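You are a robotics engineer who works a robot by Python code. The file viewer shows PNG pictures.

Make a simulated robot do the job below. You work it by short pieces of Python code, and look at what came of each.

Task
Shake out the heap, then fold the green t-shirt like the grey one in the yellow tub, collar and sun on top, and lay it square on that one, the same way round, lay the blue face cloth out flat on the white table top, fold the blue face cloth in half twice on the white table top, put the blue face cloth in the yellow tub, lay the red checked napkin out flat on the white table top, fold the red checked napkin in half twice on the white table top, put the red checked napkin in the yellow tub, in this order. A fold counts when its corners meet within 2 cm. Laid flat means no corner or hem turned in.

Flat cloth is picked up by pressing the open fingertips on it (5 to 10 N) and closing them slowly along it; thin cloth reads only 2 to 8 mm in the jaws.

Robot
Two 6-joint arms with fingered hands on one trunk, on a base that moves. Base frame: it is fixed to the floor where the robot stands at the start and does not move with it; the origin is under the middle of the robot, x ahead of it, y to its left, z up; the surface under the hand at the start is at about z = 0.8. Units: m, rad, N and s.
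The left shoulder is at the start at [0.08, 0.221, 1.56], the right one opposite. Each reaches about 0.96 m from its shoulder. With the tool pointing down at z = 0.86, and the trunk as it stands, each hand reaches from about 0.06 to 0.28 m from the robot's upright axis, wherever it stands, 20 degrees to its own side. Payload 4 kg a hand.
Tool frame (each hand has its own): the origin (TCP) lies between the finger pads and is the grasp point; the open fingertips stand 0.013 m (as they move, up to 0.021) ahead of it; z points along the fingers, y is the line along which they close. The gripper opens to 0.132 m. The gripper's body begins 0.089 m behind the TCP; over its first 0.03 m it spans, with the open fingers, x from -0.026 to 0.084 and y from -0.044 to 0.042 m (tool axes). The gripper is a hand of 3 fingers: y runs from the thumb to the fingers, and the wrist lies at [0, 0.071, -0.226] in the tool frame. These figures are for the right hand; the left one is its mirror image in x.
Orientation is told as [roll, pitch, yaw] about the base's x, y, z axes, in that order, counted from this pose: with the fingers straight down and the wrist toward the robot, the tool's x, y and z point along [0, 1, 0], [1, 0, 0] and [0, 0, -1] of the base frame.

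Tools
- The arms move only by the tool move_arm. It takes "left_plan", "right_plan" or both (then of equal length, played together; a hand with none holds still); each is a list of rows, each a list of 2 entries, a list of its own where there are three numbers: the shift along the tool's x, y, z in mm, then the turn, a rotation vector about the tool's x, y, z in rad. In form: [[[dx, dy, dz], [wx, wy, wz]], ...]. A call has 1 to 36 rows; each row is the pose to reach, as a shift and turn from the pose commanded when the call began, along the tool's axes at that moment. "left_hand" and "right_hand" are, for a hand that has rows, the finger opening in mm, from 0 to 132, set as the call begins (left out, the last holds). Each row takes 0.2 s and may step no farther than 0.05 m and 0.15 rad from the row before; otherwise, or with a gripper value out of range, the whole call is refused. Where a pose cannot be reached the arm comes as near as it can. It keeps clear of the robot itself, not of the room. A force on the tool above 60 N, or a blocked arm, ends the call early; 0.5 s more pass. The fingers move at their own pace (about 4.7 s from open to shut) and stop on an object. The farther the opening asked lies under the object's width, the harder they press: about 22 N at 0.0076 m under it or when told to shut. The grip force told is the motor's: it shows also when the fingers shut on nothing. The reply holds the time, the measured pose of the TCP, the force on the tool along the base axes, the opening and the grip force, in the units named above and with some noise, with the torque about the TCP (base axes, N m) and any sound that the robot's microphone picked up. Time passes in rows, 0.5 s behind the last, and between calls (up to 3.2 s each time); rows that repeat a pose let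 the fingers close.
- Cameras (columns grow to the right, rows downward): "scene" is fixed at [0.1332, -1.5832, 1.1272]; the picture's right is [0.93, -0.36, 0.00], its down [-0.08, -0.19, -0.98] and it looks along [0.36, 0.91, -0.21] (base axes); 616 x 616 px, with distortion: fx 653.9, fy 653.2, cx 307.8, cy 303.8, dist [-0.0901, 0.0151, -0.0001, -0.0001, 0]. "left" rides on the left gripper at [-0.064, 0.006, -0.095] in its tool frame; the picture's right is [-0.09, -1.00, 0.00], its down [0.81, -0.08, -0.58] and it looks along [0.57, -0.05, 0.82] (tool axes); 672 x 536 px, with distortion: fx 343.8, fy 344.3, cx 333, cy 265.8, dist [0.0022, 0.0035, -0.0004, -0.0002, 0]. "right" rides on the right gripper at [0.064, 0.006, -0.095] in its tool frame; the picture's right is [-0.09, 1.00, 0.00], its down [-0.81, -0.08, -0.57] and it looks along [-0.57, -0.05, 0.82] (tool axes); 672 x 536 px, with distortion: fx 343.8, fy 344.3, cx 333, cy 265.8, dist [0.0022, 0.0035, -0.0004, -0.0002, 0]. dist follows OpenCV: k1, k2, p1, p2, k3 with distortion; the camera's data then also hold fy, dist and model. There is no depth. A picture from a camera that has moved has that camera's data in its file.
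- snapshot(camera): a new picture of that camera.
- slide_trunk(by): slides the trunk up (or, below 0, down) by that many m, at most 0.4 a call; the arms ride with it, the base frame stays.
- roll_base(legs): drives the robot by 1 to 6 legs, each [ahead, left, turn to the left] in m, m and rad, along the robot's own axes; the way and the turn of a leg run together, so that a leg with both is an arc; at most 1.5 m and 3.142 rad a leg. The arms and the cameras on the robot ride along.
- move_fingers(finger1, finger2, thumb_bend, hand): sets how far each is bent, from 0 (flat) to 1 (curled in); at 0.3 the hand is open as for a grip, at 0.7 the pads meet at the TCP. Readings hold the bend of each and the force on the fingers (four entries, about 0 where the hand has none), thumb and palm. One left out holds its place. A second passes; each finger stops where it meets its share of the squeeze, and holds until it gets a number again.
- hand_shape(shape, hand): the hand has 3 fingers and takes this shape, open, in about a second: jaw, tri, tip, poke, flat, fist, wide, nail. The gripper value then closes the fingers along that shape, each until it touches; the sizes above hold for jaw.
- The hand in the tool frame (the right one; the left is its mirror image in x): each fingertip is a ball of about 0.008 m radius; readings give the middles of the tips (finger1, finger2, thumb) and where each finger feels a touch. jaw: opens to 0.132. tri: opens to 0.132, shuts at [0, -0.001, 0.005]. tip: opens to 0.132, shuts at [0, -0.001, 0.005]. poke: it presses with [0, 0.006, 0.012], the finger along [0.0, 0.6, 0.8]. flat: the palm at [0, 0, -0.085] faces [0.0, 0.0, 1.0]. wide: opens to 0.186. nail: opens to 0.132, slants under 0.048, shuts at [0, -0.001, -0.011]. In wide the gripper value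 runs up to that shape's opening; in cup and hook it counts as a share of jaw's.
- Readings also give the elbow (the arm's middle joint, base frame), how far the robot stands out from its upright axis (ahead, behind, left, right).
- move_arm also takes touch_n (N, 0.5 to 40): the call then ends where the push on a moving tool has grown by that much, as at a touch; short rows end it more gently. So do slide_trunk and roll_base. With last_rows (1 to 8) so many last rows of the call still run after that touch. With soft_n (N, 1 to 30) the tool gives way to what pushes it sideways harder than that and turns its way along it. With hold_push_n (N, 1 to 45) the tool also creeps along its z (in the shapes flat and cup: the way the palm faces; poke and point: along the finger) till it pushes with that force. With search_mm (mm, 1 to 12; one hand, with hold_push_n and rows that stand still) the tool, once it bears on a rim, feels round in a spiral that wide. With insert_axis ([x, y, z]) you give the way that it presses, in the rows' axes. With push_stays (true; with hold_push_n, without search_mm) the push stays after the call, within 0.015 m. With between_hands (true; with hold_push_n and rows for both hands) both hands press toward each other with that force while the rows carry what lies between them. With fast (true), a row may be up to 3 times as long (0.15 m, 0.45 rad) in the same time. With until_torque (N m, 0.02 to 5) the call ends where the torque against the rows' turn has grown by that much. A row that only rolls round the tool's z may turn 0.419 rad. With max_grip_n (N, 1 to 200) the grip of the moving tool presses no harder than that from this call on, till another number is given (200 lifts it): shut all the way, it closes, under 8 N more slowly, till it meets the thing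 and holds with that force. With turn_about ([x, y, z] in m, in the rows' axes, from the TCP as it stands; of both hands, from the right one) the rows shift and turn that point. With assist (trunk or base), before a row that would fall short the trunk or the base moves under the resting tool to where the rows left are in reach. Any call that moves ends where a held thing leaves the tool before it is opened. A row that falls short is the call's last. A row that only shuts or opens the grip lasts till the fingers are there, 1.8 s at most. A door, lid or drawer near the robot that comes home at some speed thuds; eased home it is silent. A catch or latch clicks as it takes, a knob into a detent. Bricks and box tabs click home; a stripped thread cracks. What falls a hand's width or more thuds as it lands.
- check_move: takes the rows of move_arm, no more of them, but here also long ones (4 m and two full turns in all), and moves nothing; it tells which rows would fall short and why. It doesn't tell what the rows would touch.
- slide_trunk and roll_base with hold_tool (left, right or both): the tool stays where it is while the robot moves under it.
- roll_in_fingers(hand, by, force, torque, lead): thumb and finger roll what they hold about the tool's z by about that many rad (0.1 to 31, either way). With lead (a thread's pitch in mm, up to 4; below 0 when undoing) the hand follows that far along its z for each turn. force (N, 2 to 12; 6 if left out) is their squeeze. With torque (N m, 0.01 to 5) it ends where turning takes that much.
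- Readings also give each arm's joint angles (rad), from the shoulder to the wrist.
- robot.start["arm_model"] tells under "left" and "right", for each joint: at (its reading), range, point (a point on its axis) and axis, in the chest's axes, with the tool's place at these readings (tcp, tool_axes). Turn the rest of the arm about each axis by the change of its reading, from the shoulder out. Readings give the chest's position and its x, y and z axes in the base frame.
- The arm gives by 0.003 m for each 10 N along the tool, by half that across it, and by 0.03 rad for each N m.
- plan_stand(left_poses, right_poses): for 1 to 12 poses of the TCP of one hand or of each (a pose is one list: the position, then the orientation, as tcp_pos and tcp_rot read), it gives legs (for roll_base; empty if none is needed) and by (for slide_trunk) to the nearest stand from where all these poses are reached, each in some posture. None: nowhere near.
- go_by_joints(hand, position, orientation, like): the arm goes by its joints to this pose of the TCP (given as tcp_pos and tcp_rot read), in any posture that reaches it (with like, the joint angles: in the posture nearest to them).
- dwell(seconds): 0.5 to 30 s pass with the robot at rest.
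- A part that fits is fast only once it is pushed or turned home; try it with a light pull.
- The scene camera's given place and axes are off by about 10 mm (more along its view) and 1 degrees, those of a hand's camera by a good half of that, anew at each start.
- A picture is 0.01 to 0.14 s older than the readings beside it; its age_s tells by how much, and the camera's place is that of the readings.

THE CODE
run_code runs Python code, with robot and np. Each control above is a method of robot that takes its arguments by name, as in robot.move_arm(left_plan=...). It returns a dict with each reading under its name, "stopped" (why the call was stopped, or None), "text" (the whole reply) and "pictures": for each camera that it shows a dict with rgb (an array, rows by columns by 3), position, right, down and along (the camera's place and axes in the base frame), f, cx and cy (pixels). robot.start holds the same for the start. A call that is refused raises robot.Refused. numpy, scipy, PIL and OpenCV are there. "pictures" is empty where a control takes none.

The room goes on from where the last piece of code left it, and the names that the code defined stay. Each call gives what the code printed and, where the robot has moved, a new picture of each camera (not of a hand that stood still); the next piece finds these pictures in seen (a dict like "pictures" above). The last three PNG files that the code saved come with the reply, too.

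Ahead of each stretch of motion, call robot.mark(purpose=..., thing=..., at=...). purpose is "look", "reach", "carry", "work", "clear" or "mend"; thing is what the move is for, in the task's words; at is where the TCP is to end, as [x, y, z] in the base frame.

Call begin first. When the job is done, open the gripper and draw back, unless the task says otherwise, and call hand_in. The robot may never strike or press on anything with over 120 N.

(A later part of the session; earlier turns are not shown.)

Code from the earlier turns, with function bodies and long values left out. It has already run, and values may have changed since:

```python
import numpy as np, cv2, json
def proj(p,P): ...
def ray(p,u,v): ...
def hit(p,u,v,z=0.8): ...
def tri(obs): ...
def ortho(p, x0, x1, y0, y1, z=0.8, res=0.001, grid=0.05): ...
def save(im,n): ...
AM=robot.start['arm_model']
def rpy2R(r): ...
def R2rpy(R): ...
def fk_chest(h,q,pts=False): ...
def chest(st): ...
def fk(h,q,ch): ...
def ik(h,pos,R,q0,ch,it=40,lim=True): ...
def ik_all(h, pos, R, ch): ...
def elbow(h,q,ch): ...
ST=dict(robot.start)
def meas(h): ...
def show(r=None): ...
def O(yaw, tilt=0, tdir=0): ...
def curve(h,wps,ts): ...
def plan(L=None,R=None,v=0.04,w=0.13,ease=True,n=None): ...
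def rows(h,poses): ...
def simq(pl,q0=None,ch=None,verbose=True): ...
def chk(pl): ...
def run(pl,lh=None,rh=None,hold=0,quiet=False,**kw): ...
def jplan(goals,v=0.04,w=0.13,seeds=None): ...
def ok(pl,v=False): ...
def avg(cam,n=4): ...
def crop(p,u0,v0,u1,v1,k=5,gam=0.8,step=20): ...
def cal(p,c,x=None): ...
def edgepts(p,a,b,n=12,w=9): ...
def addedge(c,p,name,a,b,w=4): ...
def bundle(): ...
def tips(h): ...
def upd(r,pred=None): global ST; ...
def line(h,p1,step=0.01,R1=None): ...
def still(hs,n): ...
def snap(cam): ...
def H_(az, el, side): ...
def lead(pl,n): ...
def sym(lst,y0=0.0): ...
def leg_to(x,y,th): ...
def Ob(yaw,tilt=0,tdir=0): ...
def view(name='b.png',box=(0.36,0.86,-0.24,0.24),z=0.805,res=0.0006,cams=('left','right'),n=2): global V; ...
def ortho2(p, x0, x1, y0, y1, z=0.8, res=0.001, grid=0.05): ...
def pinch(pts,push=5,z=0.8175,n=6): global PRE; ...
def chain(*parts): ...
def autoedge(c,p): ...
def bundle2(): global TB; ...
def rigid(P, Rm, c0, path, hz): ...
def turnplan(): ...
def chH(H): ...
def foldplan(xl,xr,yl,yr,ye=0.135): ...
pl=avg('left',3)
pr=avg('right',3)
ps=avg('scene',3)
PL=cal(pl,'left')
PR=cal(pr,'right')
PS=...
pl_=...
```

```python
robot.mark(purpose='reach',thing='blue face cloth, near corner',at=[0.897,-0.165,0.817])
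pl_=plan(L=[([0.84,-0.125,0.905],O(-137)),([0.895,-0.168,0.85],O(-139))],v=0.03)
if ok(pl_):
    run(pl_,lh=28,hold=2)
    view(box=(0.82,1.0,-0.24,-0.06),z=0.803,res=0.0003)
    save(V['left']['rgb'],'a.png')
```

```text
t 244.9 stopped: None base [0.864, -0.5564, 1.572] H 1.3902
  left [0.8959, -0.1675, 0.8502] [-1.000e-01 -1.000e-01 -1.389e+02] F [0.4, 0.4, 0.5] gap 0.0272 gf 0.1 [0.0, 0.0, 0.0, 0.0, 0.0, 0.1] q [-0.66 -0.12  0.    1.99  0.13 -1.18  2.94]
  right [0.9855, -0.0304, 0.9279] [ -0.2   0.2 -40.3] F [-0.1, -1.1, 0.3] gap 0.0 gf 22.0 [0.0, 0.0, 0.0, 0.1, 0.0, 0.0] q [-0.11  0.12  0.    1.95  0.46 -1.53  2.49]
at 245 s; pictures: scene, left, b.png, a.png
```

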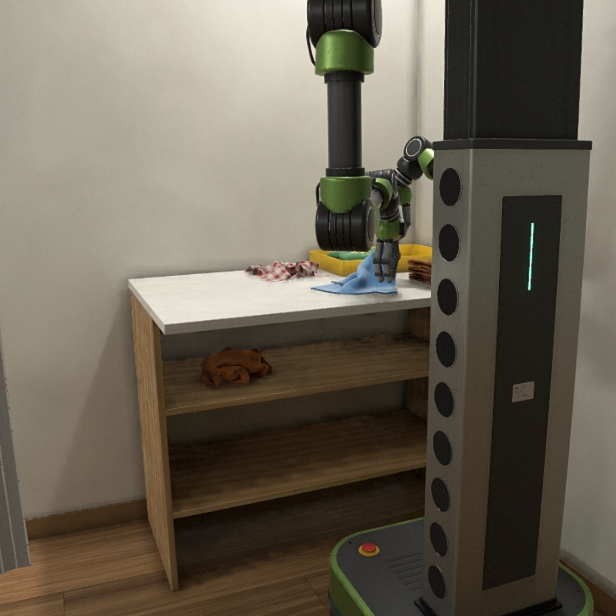

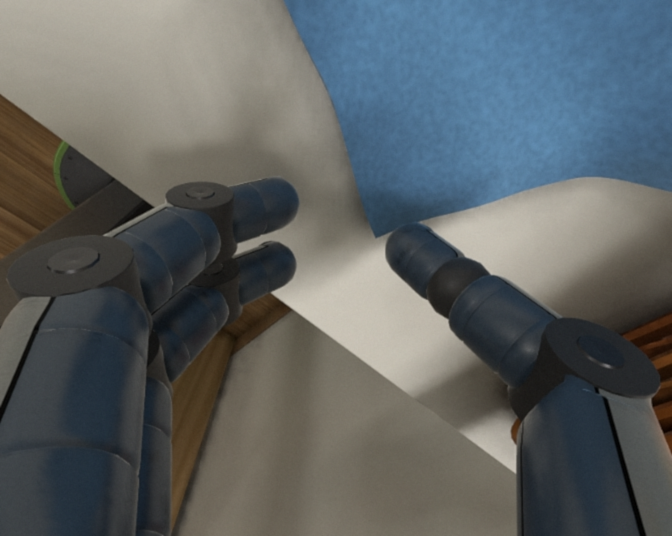

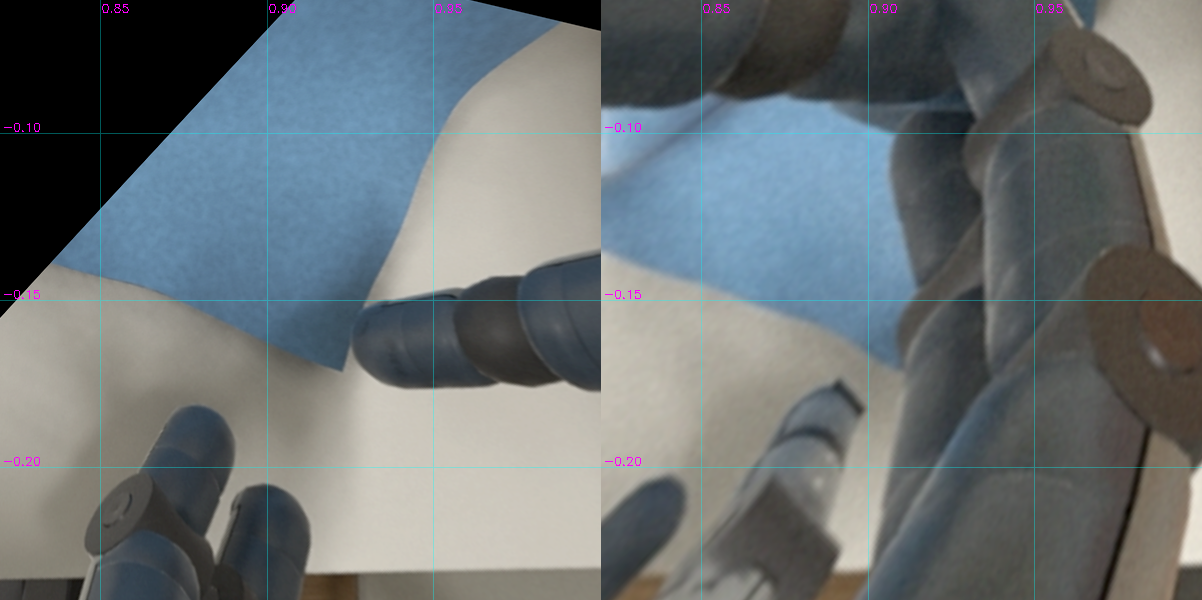

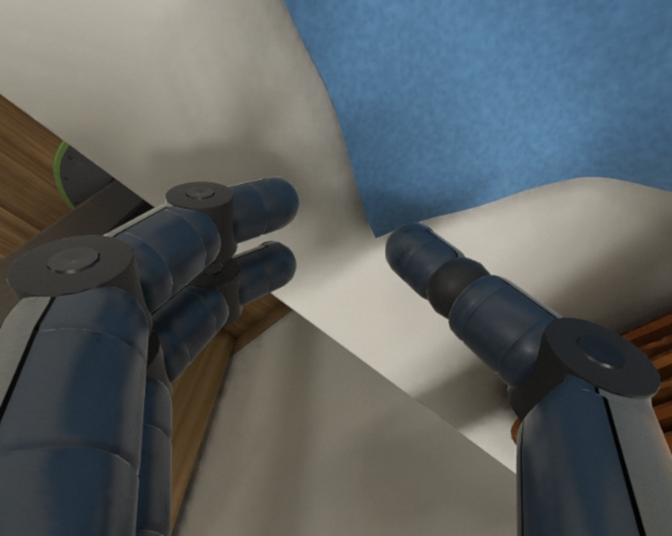

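```python
pinch({'left':(0.904,-0.155)},push=5)
print(ST['left_fingertips'])
```

```text
t 246.9 stopped: None base [0.864, -0.5564, 1.572] H 1.3902
  left [0.9039, -0.1549, 0.8165] [-1.000e-01  0.000e+00 -1.389e+02] F [0.3, 0.3, 2.1] gap 0.0295 gf 0.1 [0.0, 0.1, 0.0, 0.1, 0.0, 0.1] q [-0.65 -0.1   0.    1.86  0.14 -1.08  2.92]
  right [0.9856, -0.0304, 0.9279] [ -0.2   0.2 -40.3] F [-0.1, -0.6, 0.6] gap 0.0 gf 22.0 [0.0, 0.0, 0.0, 0.0, 0.1, 0.0] q [-0.11  0.12  0.    1.95  0.46 -1.53  2.49]
t 249.9 stopped: None base [0.864, -0.5564, 1.572] H 1.3902
  left [0.9042, -0.1548, 0.8169] [-1.000e-01  0.000e+00 -1.389e+02] F [0.1, 0.3, 4.9] gap 0.0 gf 21.8 [0.1, 0.0, 0.0, 0.0, 0.0, 0.1] q [-0.65 -0.1   0.    1.86  0.14 -1.08  2.92]
  right [0.9856, -0.0305, 0.9279] [ -0.2   0.2 -40.3] F [0.0, -0.9, 0.4] gap 0.0 gf 22.3 [0.1, 0.0, 0.0, 0.0, 0.0, 0.0] q [-0.11  0.12  0.    1.95  0.46 -1.53  2.49]
[[-0.0118, 0.0054, 0.0059], [0.0117, 0.0038, 0.0059], [0.0, -0.0093, 0.0033]]
at 250 s; pictures: scene, left, a.png
```

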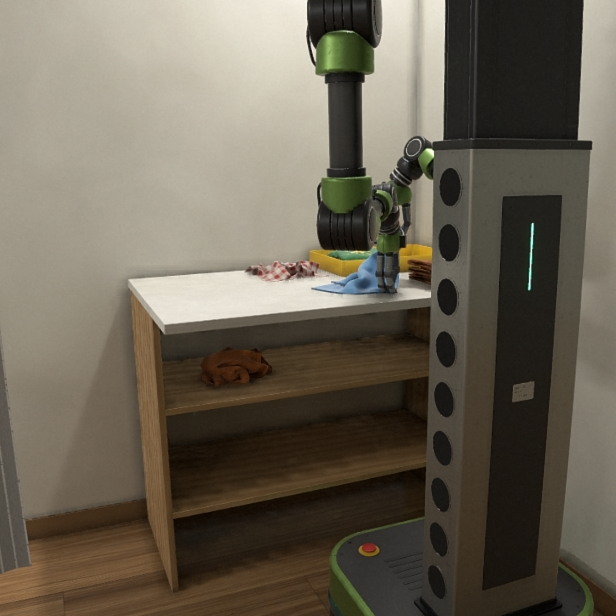

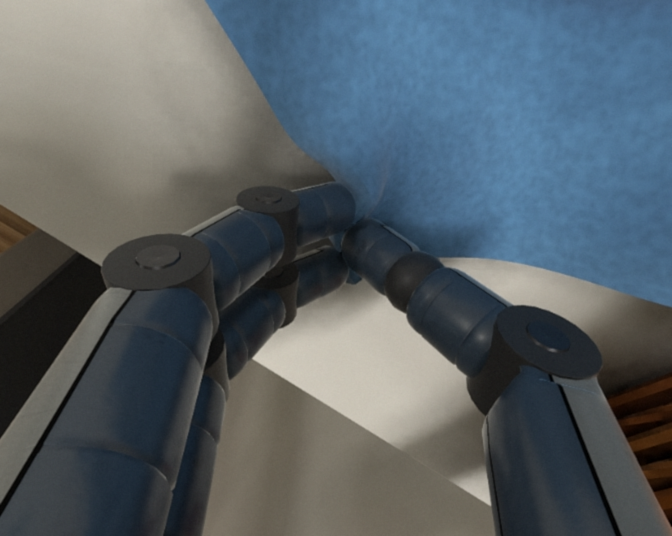

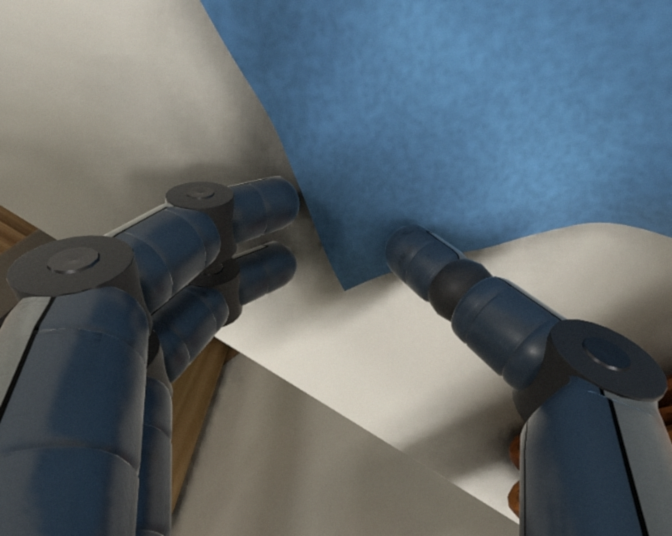

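```python
print(AM['left']['range'])
for t in(0,15,25,35):
    pl_=plan(L=[([0.87,-0.16,0.87],O(-139)),([0.74,-0.17,1.0],O(-132,t*0.6,90)),([0.68,-0.18,1.11],O(-128,t,90))],
         R=[([0.98,-0.05,0.96],O(-42)),([0.92,-0.13,1.05],O(-48,t*0.6,90)),([0.885,-0.18,1.11],O(-52,t,90))],v=0.035)
    print(t,ok(pl_));simq(pl_)
    print(np.round([np.linalg.norm(a[0]-b[0]) for a,b in zip(pl_['left'],pl_['right'])],3))
```

```text
[[-1.8675, 1.8675], [-1.15192, 2.16421], [0.0, 0.0], [0.03491, 2.56563], [-2.86234, 2.86234], [-2.00713, 2.00713], [-3.00197, 3.00197]]
left hand would fall short: row 11, 12, 13 (row 11: joint 3 at its end (1 is at the shoulder); short by 0.034 m and 0.017 rad; the last pose is in reach with the trunk moved by 0.1 m; with assist the robot looks for a place from which the rows are in reach)
right hand would fall short: row 11, 12, 13 (row 11: joint 6 at its end (1 is at the shoulder); short by 0.018 m and 0.017 rad; no clear posture reaches the last pose from here; it does with the base -0.1 m ahead and 0.0 to the left; it does with the tool turned by [0.157, -0.209, 0.0] rad about the base axes; with assist the robot looks for a place from which the rows are in reach)
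left fingertips at the last pose, as now bent (base frame): [[0.666, -0.176, 1.102], [0.686, -0.19, 1.102], [0.684, -0.172, 1.104]]
right fingertips at the last pose, as now bent (base frame): [[0.893, -0.17, 1.108], [0.88, -0.193, 1.104], [0.881, -0.175, 1.107]]
left 13 rows err 0.0399 0.090 elbow z 1.01 jump 0.11 qmin [-0.63 -0.16  0.    1.89  0.16 -2.01  2.76] qmax [ 0.03  0.15  0.    2.57  0.51 -1.12  2.9 ]
right 13 rows err 0.0146 0.107 elbow z 1.02 jump 0.06 qmin [-0.57  0.11  0.    1.95  0.07 -2.01  2.51] qmax [-0.11  0.23  0.    2.51  0.46 -1.54  3.  ]
0 False
left 13 rows err 0.0399 0.090 elbow z 1.01 jump 0.11 qmin [-0.63 -0.16  0.    1.89  0.16 -2.01  2.76] qmax [ 0.03  0.15  0.    2.57  0.51 -1.12  2.9 ]
right 13 rows err 0.0146 0.107 elbow z 1.02 jump 0.06 qmin [-0.57  0.11  0.    1.95  0.07 -2.01  2.51] qmax [-0.11  0.23  0.    2.51  0.46 -1.54  3.  ]
[0.184 0.181 0.18  0.18  0.181 0.184 0.187 0.19  0.193 0.197 0.2   0.203
 0.205]
left hand would fall short: row 9, 10, 11, 12, 13 (row 9: joint 3 at its end (1 is at the shoulder); short by 0.011 m and 0.017 rad; the last pose is in reach with the trunk moved by 0.15 m; with assist the robot looks for a place from which the rows are in reach)
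right hand would fall short: row 11, 12, 13 (row 11: joint 3 at its end (1 is at the shoulder); short by 0.019 m and 0.035 rad; no clear posture reaches the last pose from here; it does with the base -0.071 m ahead and 0.071 to the left; it does with the tool turned by [-0.035, -0.244, -0.07] rad about the base axes; with assist the robot looks for a place from which the rows are in reach)
left fingertips at the last pose, as now bent (base frame): [[0.666, -0.174, 1.103], [0.686, -0.188, 1.099], [0.684, -0.171, 1.106]]
right fingertips at the last pose, as now bent (base frame): [[0.893, -0.17, 1.111], [0.88, -0.191, 1.101], [0.881, -0.174, 1.108]]
left 13 rows err 0.0722 0.242 elbow z 1.01 jump 0.10 qmin [-0.63 -0.25  0.    1.89  0.16 -1.86  2.68] qmax [ 0.03 -0.08  0.    2.57  0.45 -1.12  2.9 ]
right 13 rows err 0.0205 0.069 elbow z 1.02 jump 0.08 qmin [-0.69  0.03  0.    1.95 -0.13 -1.79  2.51] qmax [-0.11  0.13  0.    2.57  0.46 -1.54  3.  ]
15 False
left 13 rows err 0.0722 0.242 elbow z 1.01 jump 0.10 qmin [-0.63 -0.25  0.    1.89  0.16 -1.86  2.68] qmax [ 0.03 -0.08  0.    2.57  0.45 -1.12  2.9 ]
right 13 rows err 0.0205 0.069 elbow z 1.02 jump 0.08 qmin [-0.69  0.03  0.    1.95 -0.13 -1.79  2.51] qmax [-0.11  0.13  0.    2.57  0.46 -1.54  3.  ]
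[0.184 0.181 0.18  0.18  0.181 0.184 0.187 0.19  0.193 0.197 0.2   0.203
 0.205]
left hand would fall short: row 9, 10, 11, 12, 13 (row 9: joint 3 at its end (1 is at the shoulder); short by 0.023 m and 0.035 rad; the last pose is in reach with the trunk moved by 0.15 m; with assist the robot looks for a place from which the rows are in reach)
right hand would fall short: row 10, 11, 12, 13 (row 10: joint 3 at its end (1 is at the shoulder); short by 0.017 m and 0.035 rad; no clear posture reaches the last pose from here; it does with the base -0.1 m ahead and 0.0 to the left; it does with the tool turned by [-0.035, -0.227, -0.105] rad about the base axes; with assist the robot looks for a place from which the rows are in reach)
left fingertips at the last pose, as now bent (base frame): [[0.666, -0.174, 1.104], [0.686, -0.186, 1.098], [0.684, -0.171, 1.107]]
right fingertips at the last pose, as now bent (base frame): [[0.893, -0.17, 1.112], [0.88, -0.189, 1.099], [0.881, -0.174, 1.11]]
left 13 rows err 0.1196 0.323 elbow z 1.01 jump 0.11 qmin [-0.63 -0.34  0.    1.89  0.16 -1.56  2.58] qmax [ 0.04 -0.1   0.    2.57  0.44 -1.12  2.9 ]
right 13 rows err 0.0411 0.117 elbow z 1.01 jump 0.10 qmin [-0.79 -0.07  0.    1.95 -0.28 -1.6   2.51] qmax [-0.11  0.13  0.    2.57  0.46 -1.54  3.  ]
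25 False
left 13 rows err 0.1196 0.323 elbow z 1.01 jump 0.11 qmin [-0.63 -0.34  0.    1.89  0.16 -1.56  2.58] qmax [ 0.04 -0.1   0.    2.57  0.44 -1.12  2.9 ]
right 13 rows err 0.0411 0.117 elbow z 1.01 jump 0.10 qmin [-0.79 -0.07  0.    1.95 -0.28 -1.6   2.51] qmax [-0.11  0.13  0.    2.57  0.46 -1.54  3.  ]
[0.184 0.181 0.18  0.18  0.181 0.184 0.187 0.19  0.193 0.197 0.2   0.203
 0.205]
left hand would fall short: row 9, 10, 11, 12, 13 (row 9: joint 3 at its end (1 is at the shoulder); short by 0.031 m and 0.07 rad; the last pose is in reach with the trunk moved by 0.15 m; with assist the robot looks for a place from which the rows are in reach)
right hand would fall short: row 9, 10, 11, 12, 13 (row 9: joint 3 at its end (1 is at the shoulder); short by 0.007 m and 0.017 rad; no clear posture reaches the last pose from here; it does with the base -0.1 m ahead and 0.0 to the left; it does with the tool turned by [0.524, -0.052, -0.035] rad about the base axes; with assist the robot looks for a place from which the rows are in reach)
left fingertips at the last pose, as now bent (base frame): [[0.666, -0.173, 1.105], [0.686, -0.185, 1.097], [0.684, -0.171, 1.108]]
right fingertips at the last pose, as now bent (base frame): [[0.893, -0.171, 1.114], [0.88, -0.187, 1.098], [0.881, -0.174, 1.111]]
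left 13 rows err 0.1583 0.352 elbow z 1.01 jump 0.11 qmin [-0.63 -0.59  0.    1.89  0.16 -1.25  2.39] qmax [ 0.04 -0.1   0.    2.57  0.48 -1.12  2.9 ]
right 13 rows err 0.0502 0.149 elbow z 1.01 jump 0.13 qmin [-0.89 -0.22  0.    1.95 -0.44 -1.6   2.51] qmax [-0.11  0.13  0.    2.57  0.46 -1.31  3.  ]
35 False
left 13 rows err 0.1583 0.352 elbow z 1.01 jump 0.11 qmin [-0.63 -0.59  0.    1.89  0.16 -1.25  2.39] qmax [ 0.04 -0.1   0.    2.57  0.48 -1.12  2.9 ]
right 13 rows err 0.0502 0.149 elbow z 1.01 jump 0.13 qmin [-0.89 -0.22  0.    1.95 -0.44 -1.6   2.51] qmax [-0.11  0.13  0.    2.57  0.46 -1.31  3.  ]
[0.184 0.181 0.18  0.18  0.181 0.184 0.187 0.19  0.193 0.197 0.2   0.203
 0.205]
at 250 s; pictures: scene
```

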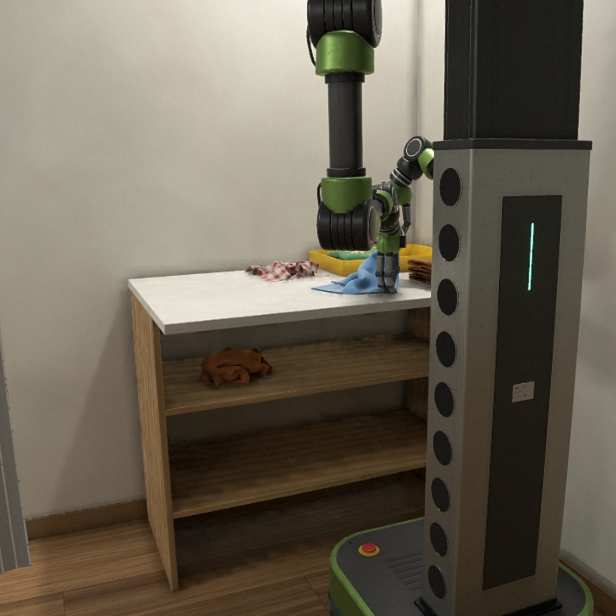

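```python
pl_=plan(L=[([0.875,-0.15,0.87],O(-139)),([0.75,-0.07,1.0],O(-132,6,90)),([0.675,0.0,1.10],O(-126,12,90))],
         R=[([0.98,-0.03,0.96],O(-42)),([0.935,-0.015,1.04],O(-48,6,90)),([0.885,0.0,1.10],O(-54,12,90))],v=0.035)
print(np.round([np.linalg.norm(a[0]-b[0]) for a,b in zip(pl_['left'],pl_['right'])],3))
if ok(pl_,True):
    robot.mark(purpose='carry',thing='blue face cloth, lift to hang',at=[0.675,0.0,1.10])
    run(pl_)
    save(crop(avg('scene',2),230,90,440,310,k=4),'a.png')
```

```text
[0.185 0.183 0.183 0.184 0.185 0.187 0.19  0.194 0.198 0.201 0.204 0.207
 0.209 0.21 ]
left 14 rows err 0.0002 0.000 elbow z 1.01 jump 0.08 qmin [-0.63 -0.1   0.    1.89  0.16 -1.73  2.68] qmax [ 0.02  0.32  0.    2.25  0.41 -1.12  2.9 ]
right 14 rows err 0.0001 0.000 elbow z 1.02 jump 0.04 qmin [-0.39  0.14  0.    1.94  0.09 -1.63  2.51] qmax [-0.11  0.38  0.    2.12  0.46 -1.54  2.91]
t 253.3 stopped: None base [0.864, -0.5564, 1.572] H 1.3902
  left [0.6744, 0.0017, 1.0977] [  -7.1    9.6 -126.8] F [1.7, -0.2, -0.4] gap 0.0 gf 22.1 [0.0, 0.2, 0.0, 0.1, 0.0, 0.0] q [ 0.02  0.31  0.    2.24  0.41 -1.74  2.69]
  right [0.884, 0.0, 1.0999] [  7.1   9.6 -52.9] F [0.2, -1.0, -0.2] gap 0.0 gf 22.4 [0.0, 0.0, 0.0, 0.1, 0.0, 0.1] q [-0.4   0.37  0.    2.14  0.1  -1.64  2.91]
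at 254 s; pictures: scene, right, left, a.png
```

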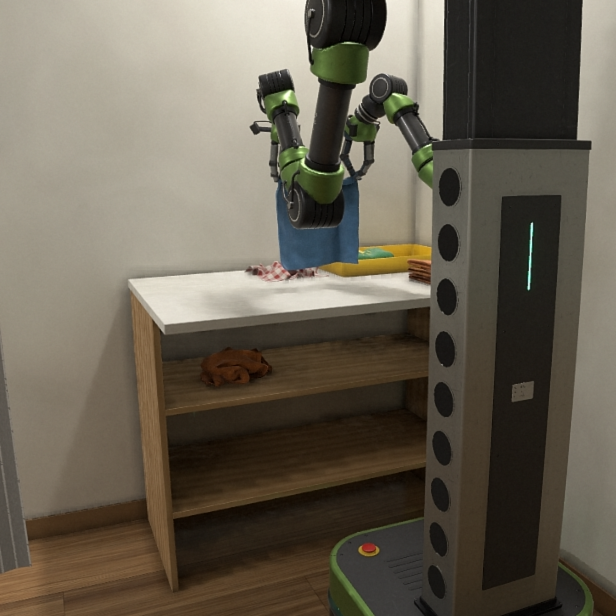

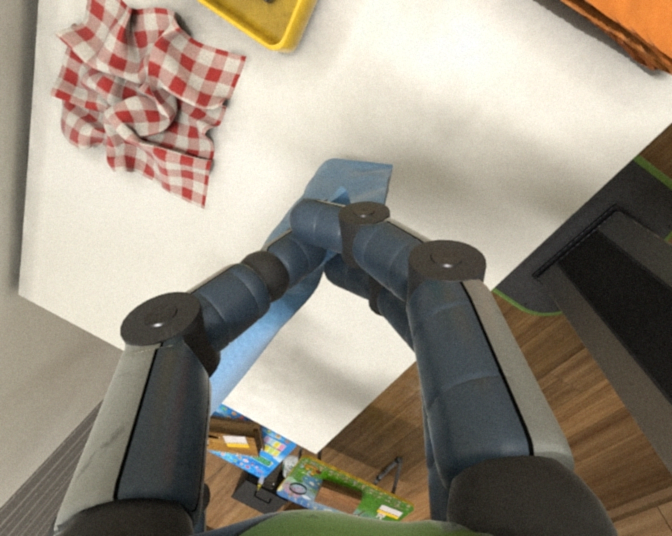

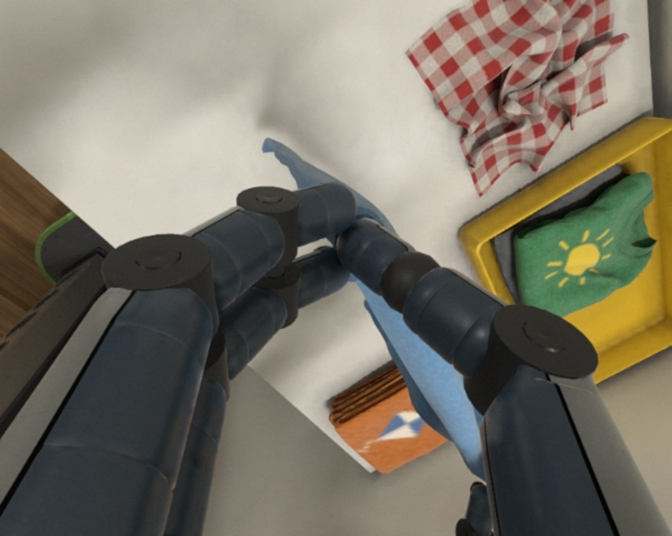

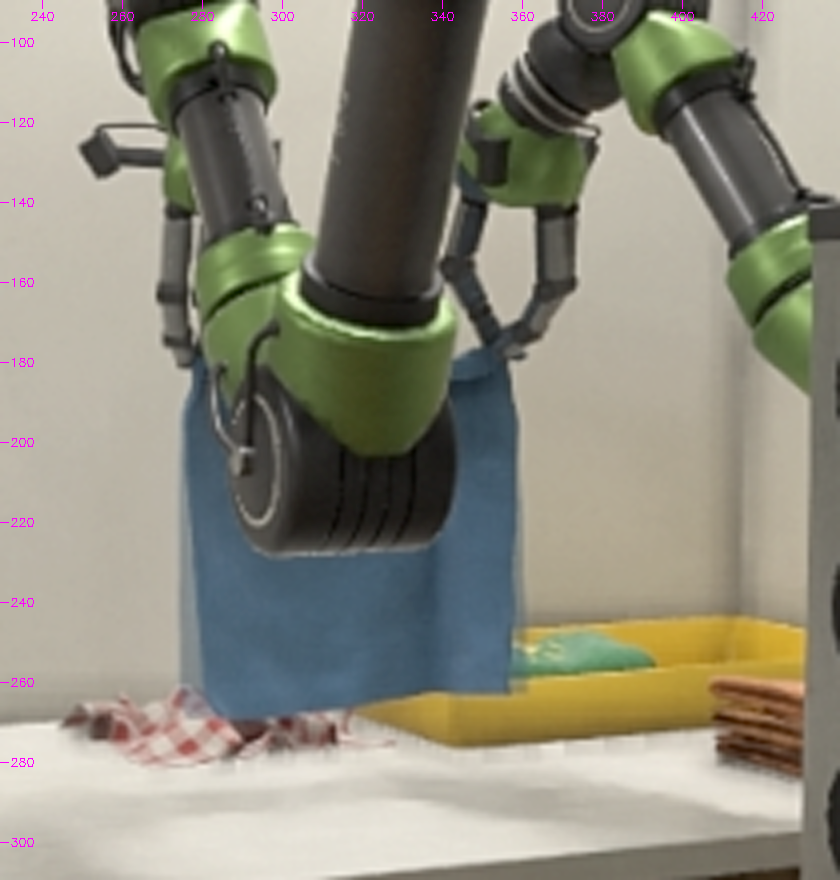

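```python
PL=cal(avg('left',3),'left');PR=cal(avg('right',3),'right');ps=avg('scene',3);PS=cal(ps,'scene')
save(crop(ps,260,160,380,290,k=7),'a.png')
save(np.hstack([crop(PL,220,100,500,500,k=2),crop(PR,180,100,460,500,k=2)]),'b.png')
for z in(0.85,0.86,0.87): print(z,hit(PL,265,143,z).round(3),hit(PR,392,165,z).round(3))
```

```text
0.85 [ 0.668 -0.024  0.85 ] [ 0.875 -0.029  0.85 ]
0.86 [ 0.667 -0.023  0.86 ] [ 0.877 -0.028  0.86 ]
0.87 [ 0.666 -0.022  0.87 ] [ 0.878 -0.027  0.87 ]
at 257 s; pictures: a.png, b.png
```

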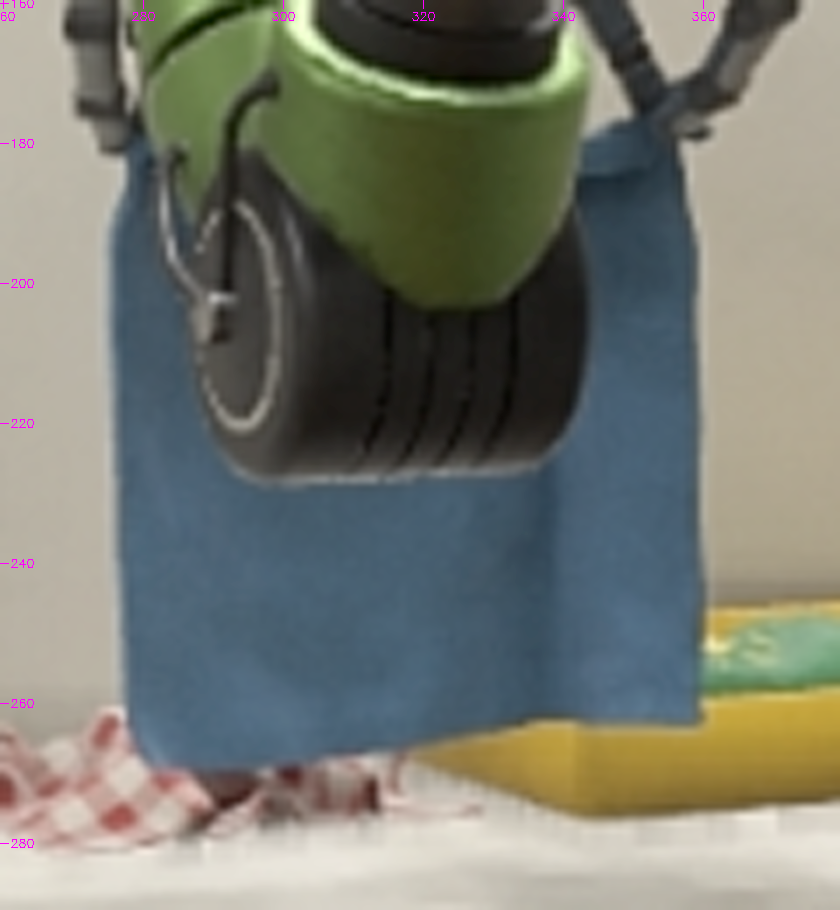

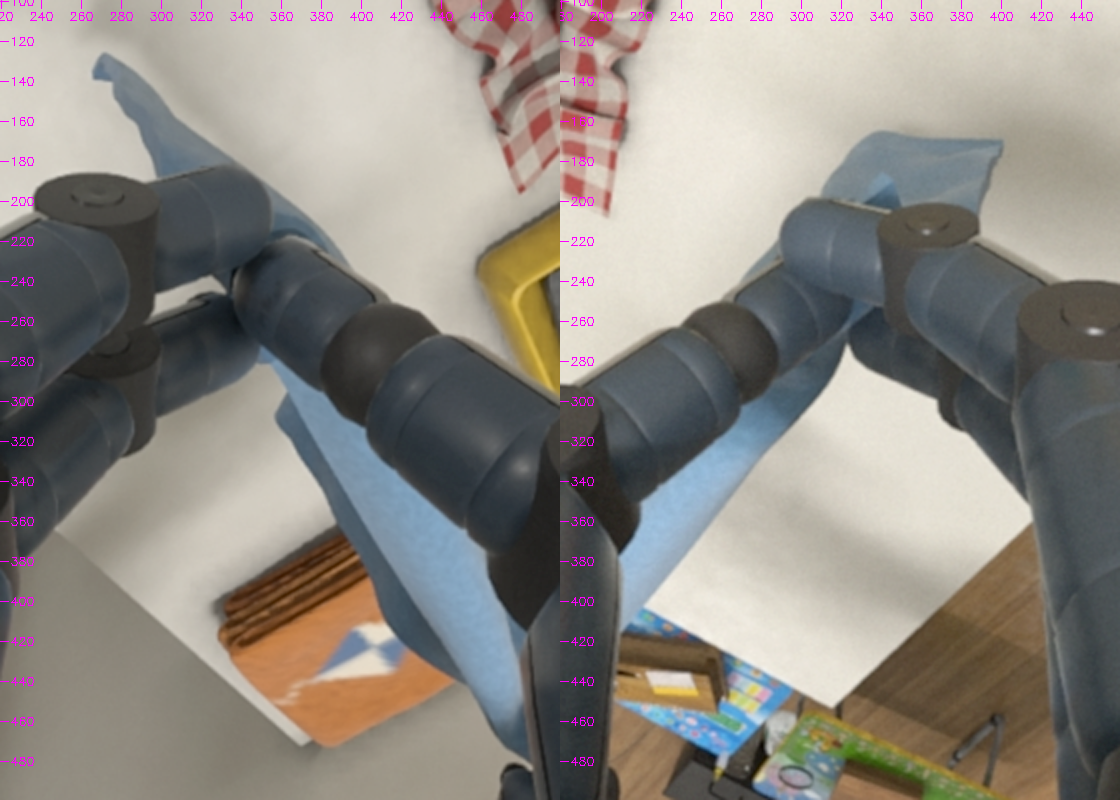

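```python
def mk(yb,zb,yl=-126,yr=-48,t0=0):
    xl,xr=0.655,0.877
    a=lambda: plan(L=[([xl+0.005,-0.08,1.08],O(yl,5,90)),([xl,yb,zb],O(yl,t0,90))],R=[([xr,-0.08,1.08],O(-51,5,90)),([xr,yb,zb],O(yr,t0,90))],v=0.025)
    W=[(yb+0.06,zb-0.03,0,0),(-0.03,0.955,-8,3),(0.035,0.885,-20,6),(0.075,0.826,-32,8)]
    b=lambda: plan(L=[([xl,y,z],O(yl+d,t,90)) for y,z,t,d in W],R=[([xr,y,z],O(yr-d,t,90)) for y,z,t,d in W],v=0.02)
    return a,b
for yb in(-0.16,-0.18,-0.2):
    a,b=mk(yb,1.055)
    pl_=chain(a,b);print(yb,len(pl_['left']),ok(pl_));simq(pl_)
```

```text
right hand would fall short: row 9, 28 (row 9: joint 6 at its end (1 is at the shoulder); short by 0.01 m and 0.017 rad; the last pose is in reach with the trunk moved by -0.05 m; with assist the robot looks for a place from which the rows are in reach)
left fingertips at the last pose, as now bent (base frame): [[0.643, 0.072, 0.82], [0.665, 0.064, 0.825], [0.659, 0.077, 0.819]]
right fingertips at the last pose, as now bent (base frame): [[0.886, 0.082, 0.819], [0.872, 0.062, 0.828], [0.874, 0.078, 0.82]]
left 28 rows err 0.0001 0.000 elbow z 1.02 jump 0.21 qmin [ 0.03  0.01  0.    0.59  0.32 -1.96  2.64] qmax [ 0.11  0.79  0.    2.54  0.48 -1.32  2.73]
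right 28 rows err 0.0117 0.022 elbow z 1.02 jump 0.41 qmin [-0.54  0.12  0.    0.32  0.1  -1.84  2.77] qmax [-0.26  0.94  0.    2.41  0.38 -1.12  3.  ]
-0.16 28 False
left 28 rows err 0.0001 0.000 elbow z 1.02 jump 0.21 qmin [ 0.03  0.01  0.    0.59  0.32 -1.96  2.64] qmax [ 0.11  0.79  0.    2.54  0.48 -1.32  2.73]
right 28 rows err 0.0117 0.022 elbow z 1.02 jump 0.41 qmin [-0.54  0.12  0.    0.32  0.1  -1.84  2.77] qmax [-0.26  0.94  0.    2.41  0.38 -1.12  3.  ]
left hand would fall short: row 9, 10, 11 (row 9: joint 3 at its end (1 is at the shoulder); short by 0.015 m and 0.017 rad; another posture of the arm reaches the last pose; with assist the robot looks for a place from which the rows are in reach)
right hand would fall short: row 8, 9, 10, 11, 12, 30 (row 8: joint 6 at its end (1 is at the shoulder); short by 0.012 m and 0.017 rad; the last pose is in reach with the trunk moved by -0.05 m; with assist the robot looks for a place from which the rows are in reach)
left fingertips at the last pose, as now bent (base frame): [[0.643, 0.072, 0.82], [0.665, 0.064, 0.825], [0.659, 0.077, 0.819]]
right fingertips at the last pose, as now bent (base frame): [[0.886, 0.082, 0.819], [0.872, 0.062, 0.828], [0.874, 0.078, 0.82]]
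left 30 rows err 0.0090 0.033 elbow z 1.01 jump 0.21 qmin [ 0.03 -0.03  0.    0.59  0.32 -1.97  2.64] qmax [ 0.11  0.79  0.    2.57  0.49 -1.32  2.73]
right 30 rows err 0.0117 0.044 elbow z 1.02 jump 0.41 qmin [-0.57  0.08  0.    0.31  0.1  -1.85  2.77] qmax [-0.26  0.94  0.    2.46  0.38 -1.11  3.  ]
-0.18 30 False
left 30 rows err 0.0090 0.033 elbow z 1.01 jump 0.21 qmin [ 0.03 -0.03  0.    0.59  0.32 -1.97  2.64] qmax [ 0.11  0.79  0.    2.57  0.49 -1.32  2.73]
right 30 rows err 0.0117 0.044 elbow z 1.02 jump 0.41 qmin [-0.57  0.08  0.    0.31  0.1  -1.85  2.77] qmax [-0.26  0.94  0.    2.46  0.38 -1.11  3.  ]
left hand would fall short: row 8, 9, 10, 11, 12 (row 8: joint 3 at its end (1 is at the shoulder); short by 0.02 m and 0.017 rad; another posture of the arm reaches the last pose; with assist the robot looks for a place from which the rows are in reach)
right hand would fall short: row 7, 8, 9, 10, 11, 12, 30 (row 7: joint 6 at its end (1 is at the shoulder); short by 0.009 m and 0.017 rad; the last pose is in reach with the trunk moved by -0.05 m; with assist the robot looks for a place from which the rows are in reach)
left fingertips at the last pose, as now bent (base frame): [[0.643, 0.072, 0.82], [0.665, 0.064, 0.825], [0.659, 0.077, 0.819]]
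right fingertips at the last pose, as now bent (base frame): [[0.886, 0.082, 0.819], [0.872, 0.062, 0.828], [0.874, 0.078, 0.82]]
left 30 rows err 0.0242 0.089 elbow z 1.01 jump 0.21 qmin [ 0.03 -0.09  0.    0.59  0.32 -1.97  2.64] qmax [ 0.12  0.79  0.    2.57  0.5  -1.32  2.74]
right 30 rows err 0.0117 0.068 elbow z 1.02 jump 0.40 qmin [-0.61  0.05  0.    0.33  0.08 -1.86  2.77] qmax [-0.26  0.93  0.    2.5   0.38 -1.12  3.  ]
-0.2 30 False
left 30 rows err 0.0242 0.089 elbow z 1.01 jump 0.21 qmin [ 0.03 -0.09  0.    0.59  0.32 -1.97  2.64] qmax [ 0.12  0.79  0.    2.57  0.5  -1.32  2.74]
right 30 rows err 0.0117 0.068 elbow z 1.02 jump 0.40 qmin [-0.61  0.05  0.    0.33  0.08 -1.86  2.77] qmax [-0.26  0.93  0.    2.5   0.38 -1.12  3.  ]
at 257 s; pictures: scene
```

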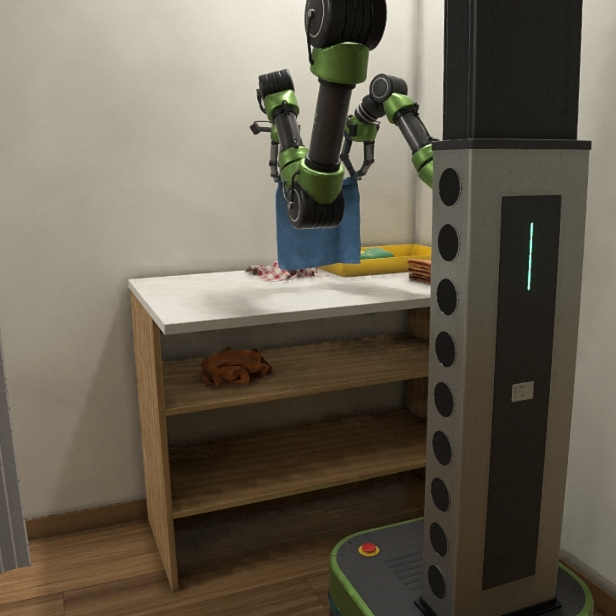

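```python
xl,xr=0.655,0.877
a=lambda: plan(L=[([xl+0.005,-0.08,1.08],O(-126,5,90)),([xl,-0.16,1.055],O(-126))],R=[([xr,-0.08,1.08],O(-49,5,90)),([xr,-0.16,1.055],O(-44))],v=0.025)
W=[(-0.105,1.02,0,0),(-0.03,0.955,-7,4),(0.033,0.887,-16,8),(0.07,0.832,-24,10)]
b=lambda: plan(L=[([xl,y,z],O(-126+d,t,90)) for y,z,t,d in W],R=[([xr,y,z],O(-45-d*1.4,t,90)) for y,z,t,d in W],v=0.018)
pl_=chain(a,b)
if ok(pl_,True):
    robot.mark(purpose='carry',thing='blue face cloth, lay out flat',at=[xl,0.07,0.832])
    run(pl_)
    view(box=(0.58,0.98,-0.24,0.16),z=0.803)
    save(crop(avg('scene',2),250,230,420,320,k=6),'a.png')
```

```text
left 29 rows err 0.0001 0.000 elbow z 1.02 jump 0.13 qmin [ 0.03  0.01  0.    0.98  0.3  -1.96  2.67] qmax [ 0.11  0.59  0.    2.54  0.48 -1.36  2.73]
right 29 rows err 0.0001 0.000 elbow z 1.02 jump 0.15 qmin [-0.52  0.12  0.    0.77  0.11 -1.84  2.89] qmax [-0.28  0.71  0.    2.4   0.29 -1.21  2.97]
t 263.4 stopped: None base [0.864, -0.5564, 1.572] H 1.3902
  left [0.656, 0.069, 0.8326] [  11.3  -21.5 -118.3] F [2.8, -0.2, 0.9] gap 0.0 gf 21.9 [0.0, 0.1, 0.0, 0.1, 0.0, 0.1] q [ 0.03  0.57  0.    1.03  0.3  -1.39  2.7 ]
  right [0.8764, 0.0697, 0.8318] [-13.  -20.5 -56.9] F [-3.6, 0.1, 1.2] gap 0.0 gf 22.1 [0.0, 0.0, 0.0, 0.0, 0.0, 0.1] q [-0.28  0.68  0.    0.83  0.28 -1.23  2.91]
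at 263 s; pictures: scene, right, left, b.png, a.png
```

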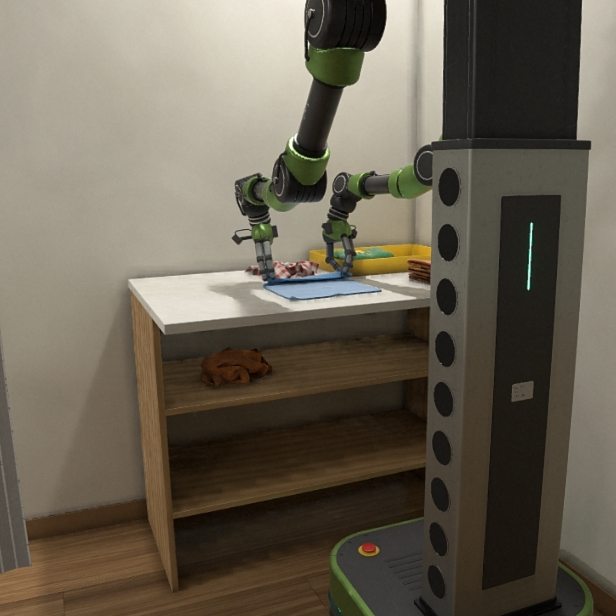

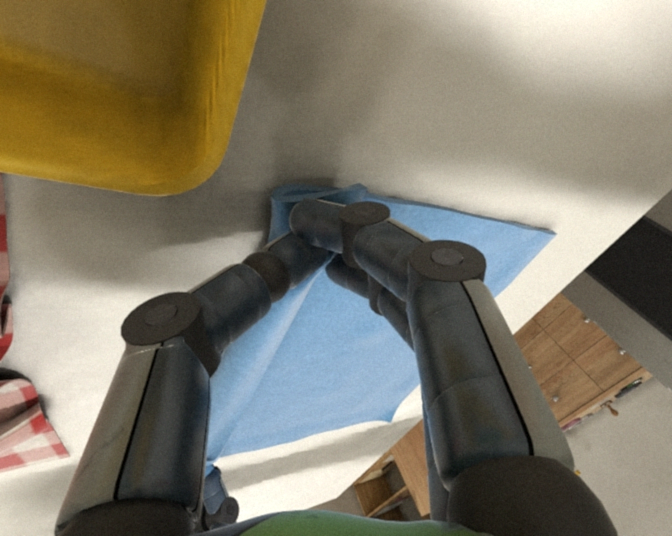

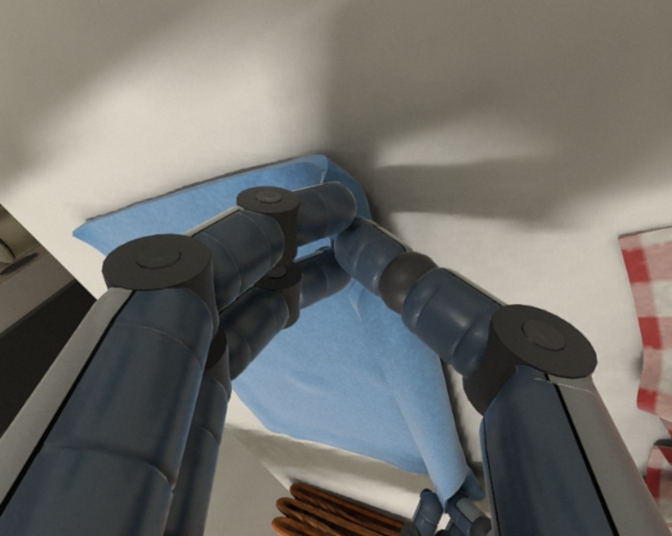

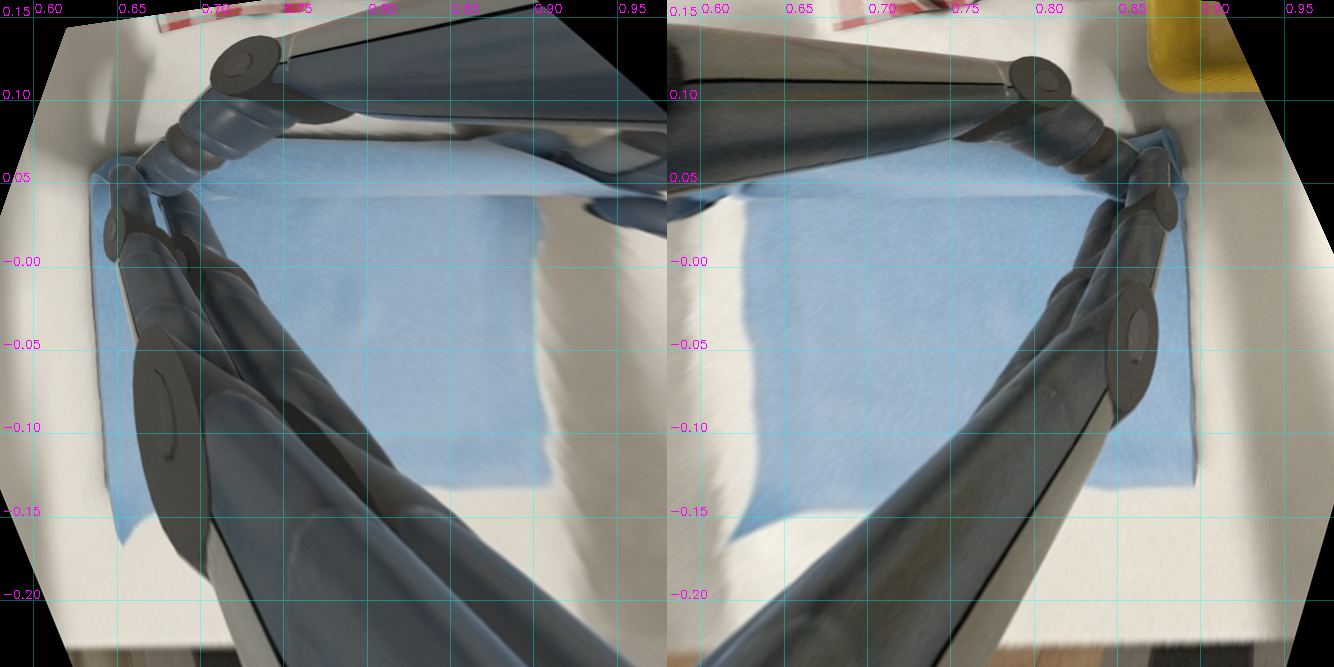

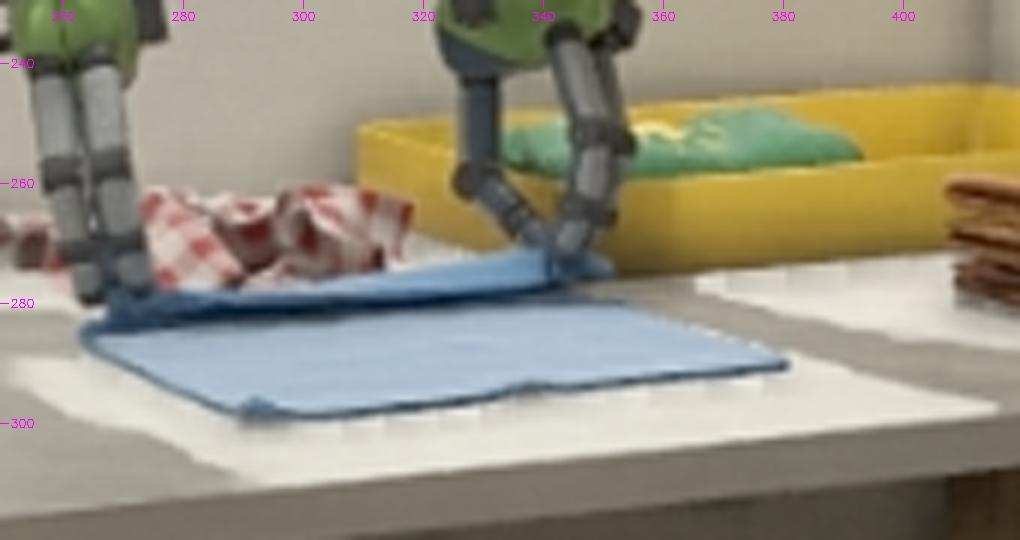

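```python
for t in(-24,-20,-16):
    pl_=plan(L=[([0.642,0.095,0.832],O(-116,t,90)),([0.633,0.112,0.821],O(-116,t,90))],R=[([0.860,0.095,0.832],O(-58,t,90)),([0.851,0.112,0.821],O(-58,t,90))],v=0.012)
    if ok(pl_,True):
        print(t)
        run(pl_)
        view(box=(0.56,0.96,-0.22,0.18),z=0.803)
        save(crop(avg('scene',2),240,230,410,320,k=6),'a.png');break
```

```text
left 6 rows err 0.0000 0.000 elbow z 1.10 jump 0.11 qmin [ 0.03  0.6   0.    0.55  0.3  -1.36  2.59] qmax [ 0.06  0.81  0.    0.96  0.32 -1.18  2.69]
right 6 rows err 0.0201 0.016 elbow z 1.14 jump 0.36 qmin [-0.3   0.73  0.    0.04  0.29 -1.19  2.77] qmax [-0.29  1.08  0.    0.74  0.35 -0.85  2.89]
right hand would fall short: row 5, 6 (row 5: the arm is stretched; short by 0.011 m and 0.0 rad; the last pose is in reach with the trunk moved by -0.05 m; with assist the robot looks for a place from which the rows are in reach)
left fingertips at the last pose, as now bent (base frame): [[0.62, 0.11, 0.815], [0.642, 0.103, 0.819], [0.636, 0.117, 0.815]]
right fingertips at the last pose, as now bent (base frame): [[0.861, 0.12, 0.815], [0.846, 0.099, 0.821], [0.849, 0.117, 0.816]]
left 6 rows err 0.0000 0.000 elbow z 1.10 jump 0.11 qmin [ 0.03  0.6   0.    0.55  0.3  -1.36  2.59] qmax [ 0.06  0.81  0.    0.96  0.32 -1.18  2.69]
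right 6 rows err 0.0201 0.016 elbow z 1.14 jump 0.36 qmin [-0.3   0.73  0.    0.04  0.29 -1.19  2.77] qmax [-0.29  1.08  0.    0.74  0.35 -0.85  2.89]
left 6 rows err 0.0001 0.000 elbow z 1.10 jump 0.08 qmin [ 0.03  0.59  0.    0.75  0.3  -1.36  2.6 ] qmax [ 0.07  0.71  0.    0.98  0.33 -1.2   2.68]
right 6 rows err 0.0034 0.004 elbow z 1.13 jump 0.24 qmin [-0.31  0.72  0.    0.28  0.29 -1.19  2.8 ] qmax [-0.29  0.95  0.    0.76  0.32 -0.89  2.89]
-20
t 265.9 stopped: None base [0.864, -0.5564, 1.572] H 1.3902
  left [0.6325, 0.1121, 0.82] [   9.   -17.7 -117.5] F [0.4, -0.1, 0.6] gap 0.0 gf 21.9 [0.0, 0.1, 0.1, 0.0, 0.0, 0.0] q [ 0.07  0.68  0.    0.81  0.32 -1.22  2.6 ]
  right [0.8516, 0.1145, 0.8202] [-10.7 -16.8 -56.4] F [-1.2, -0.9, 1.2] gap 0.0 gf 21.7 [0.1, 0.0, 0.0, 0.1, 0.0, 0.0] q [-0.31  0.96  0.    0.27  0.32 -0.89  2.79]
at 268 s; pictures: scene, right, left, b.png, a.png
```

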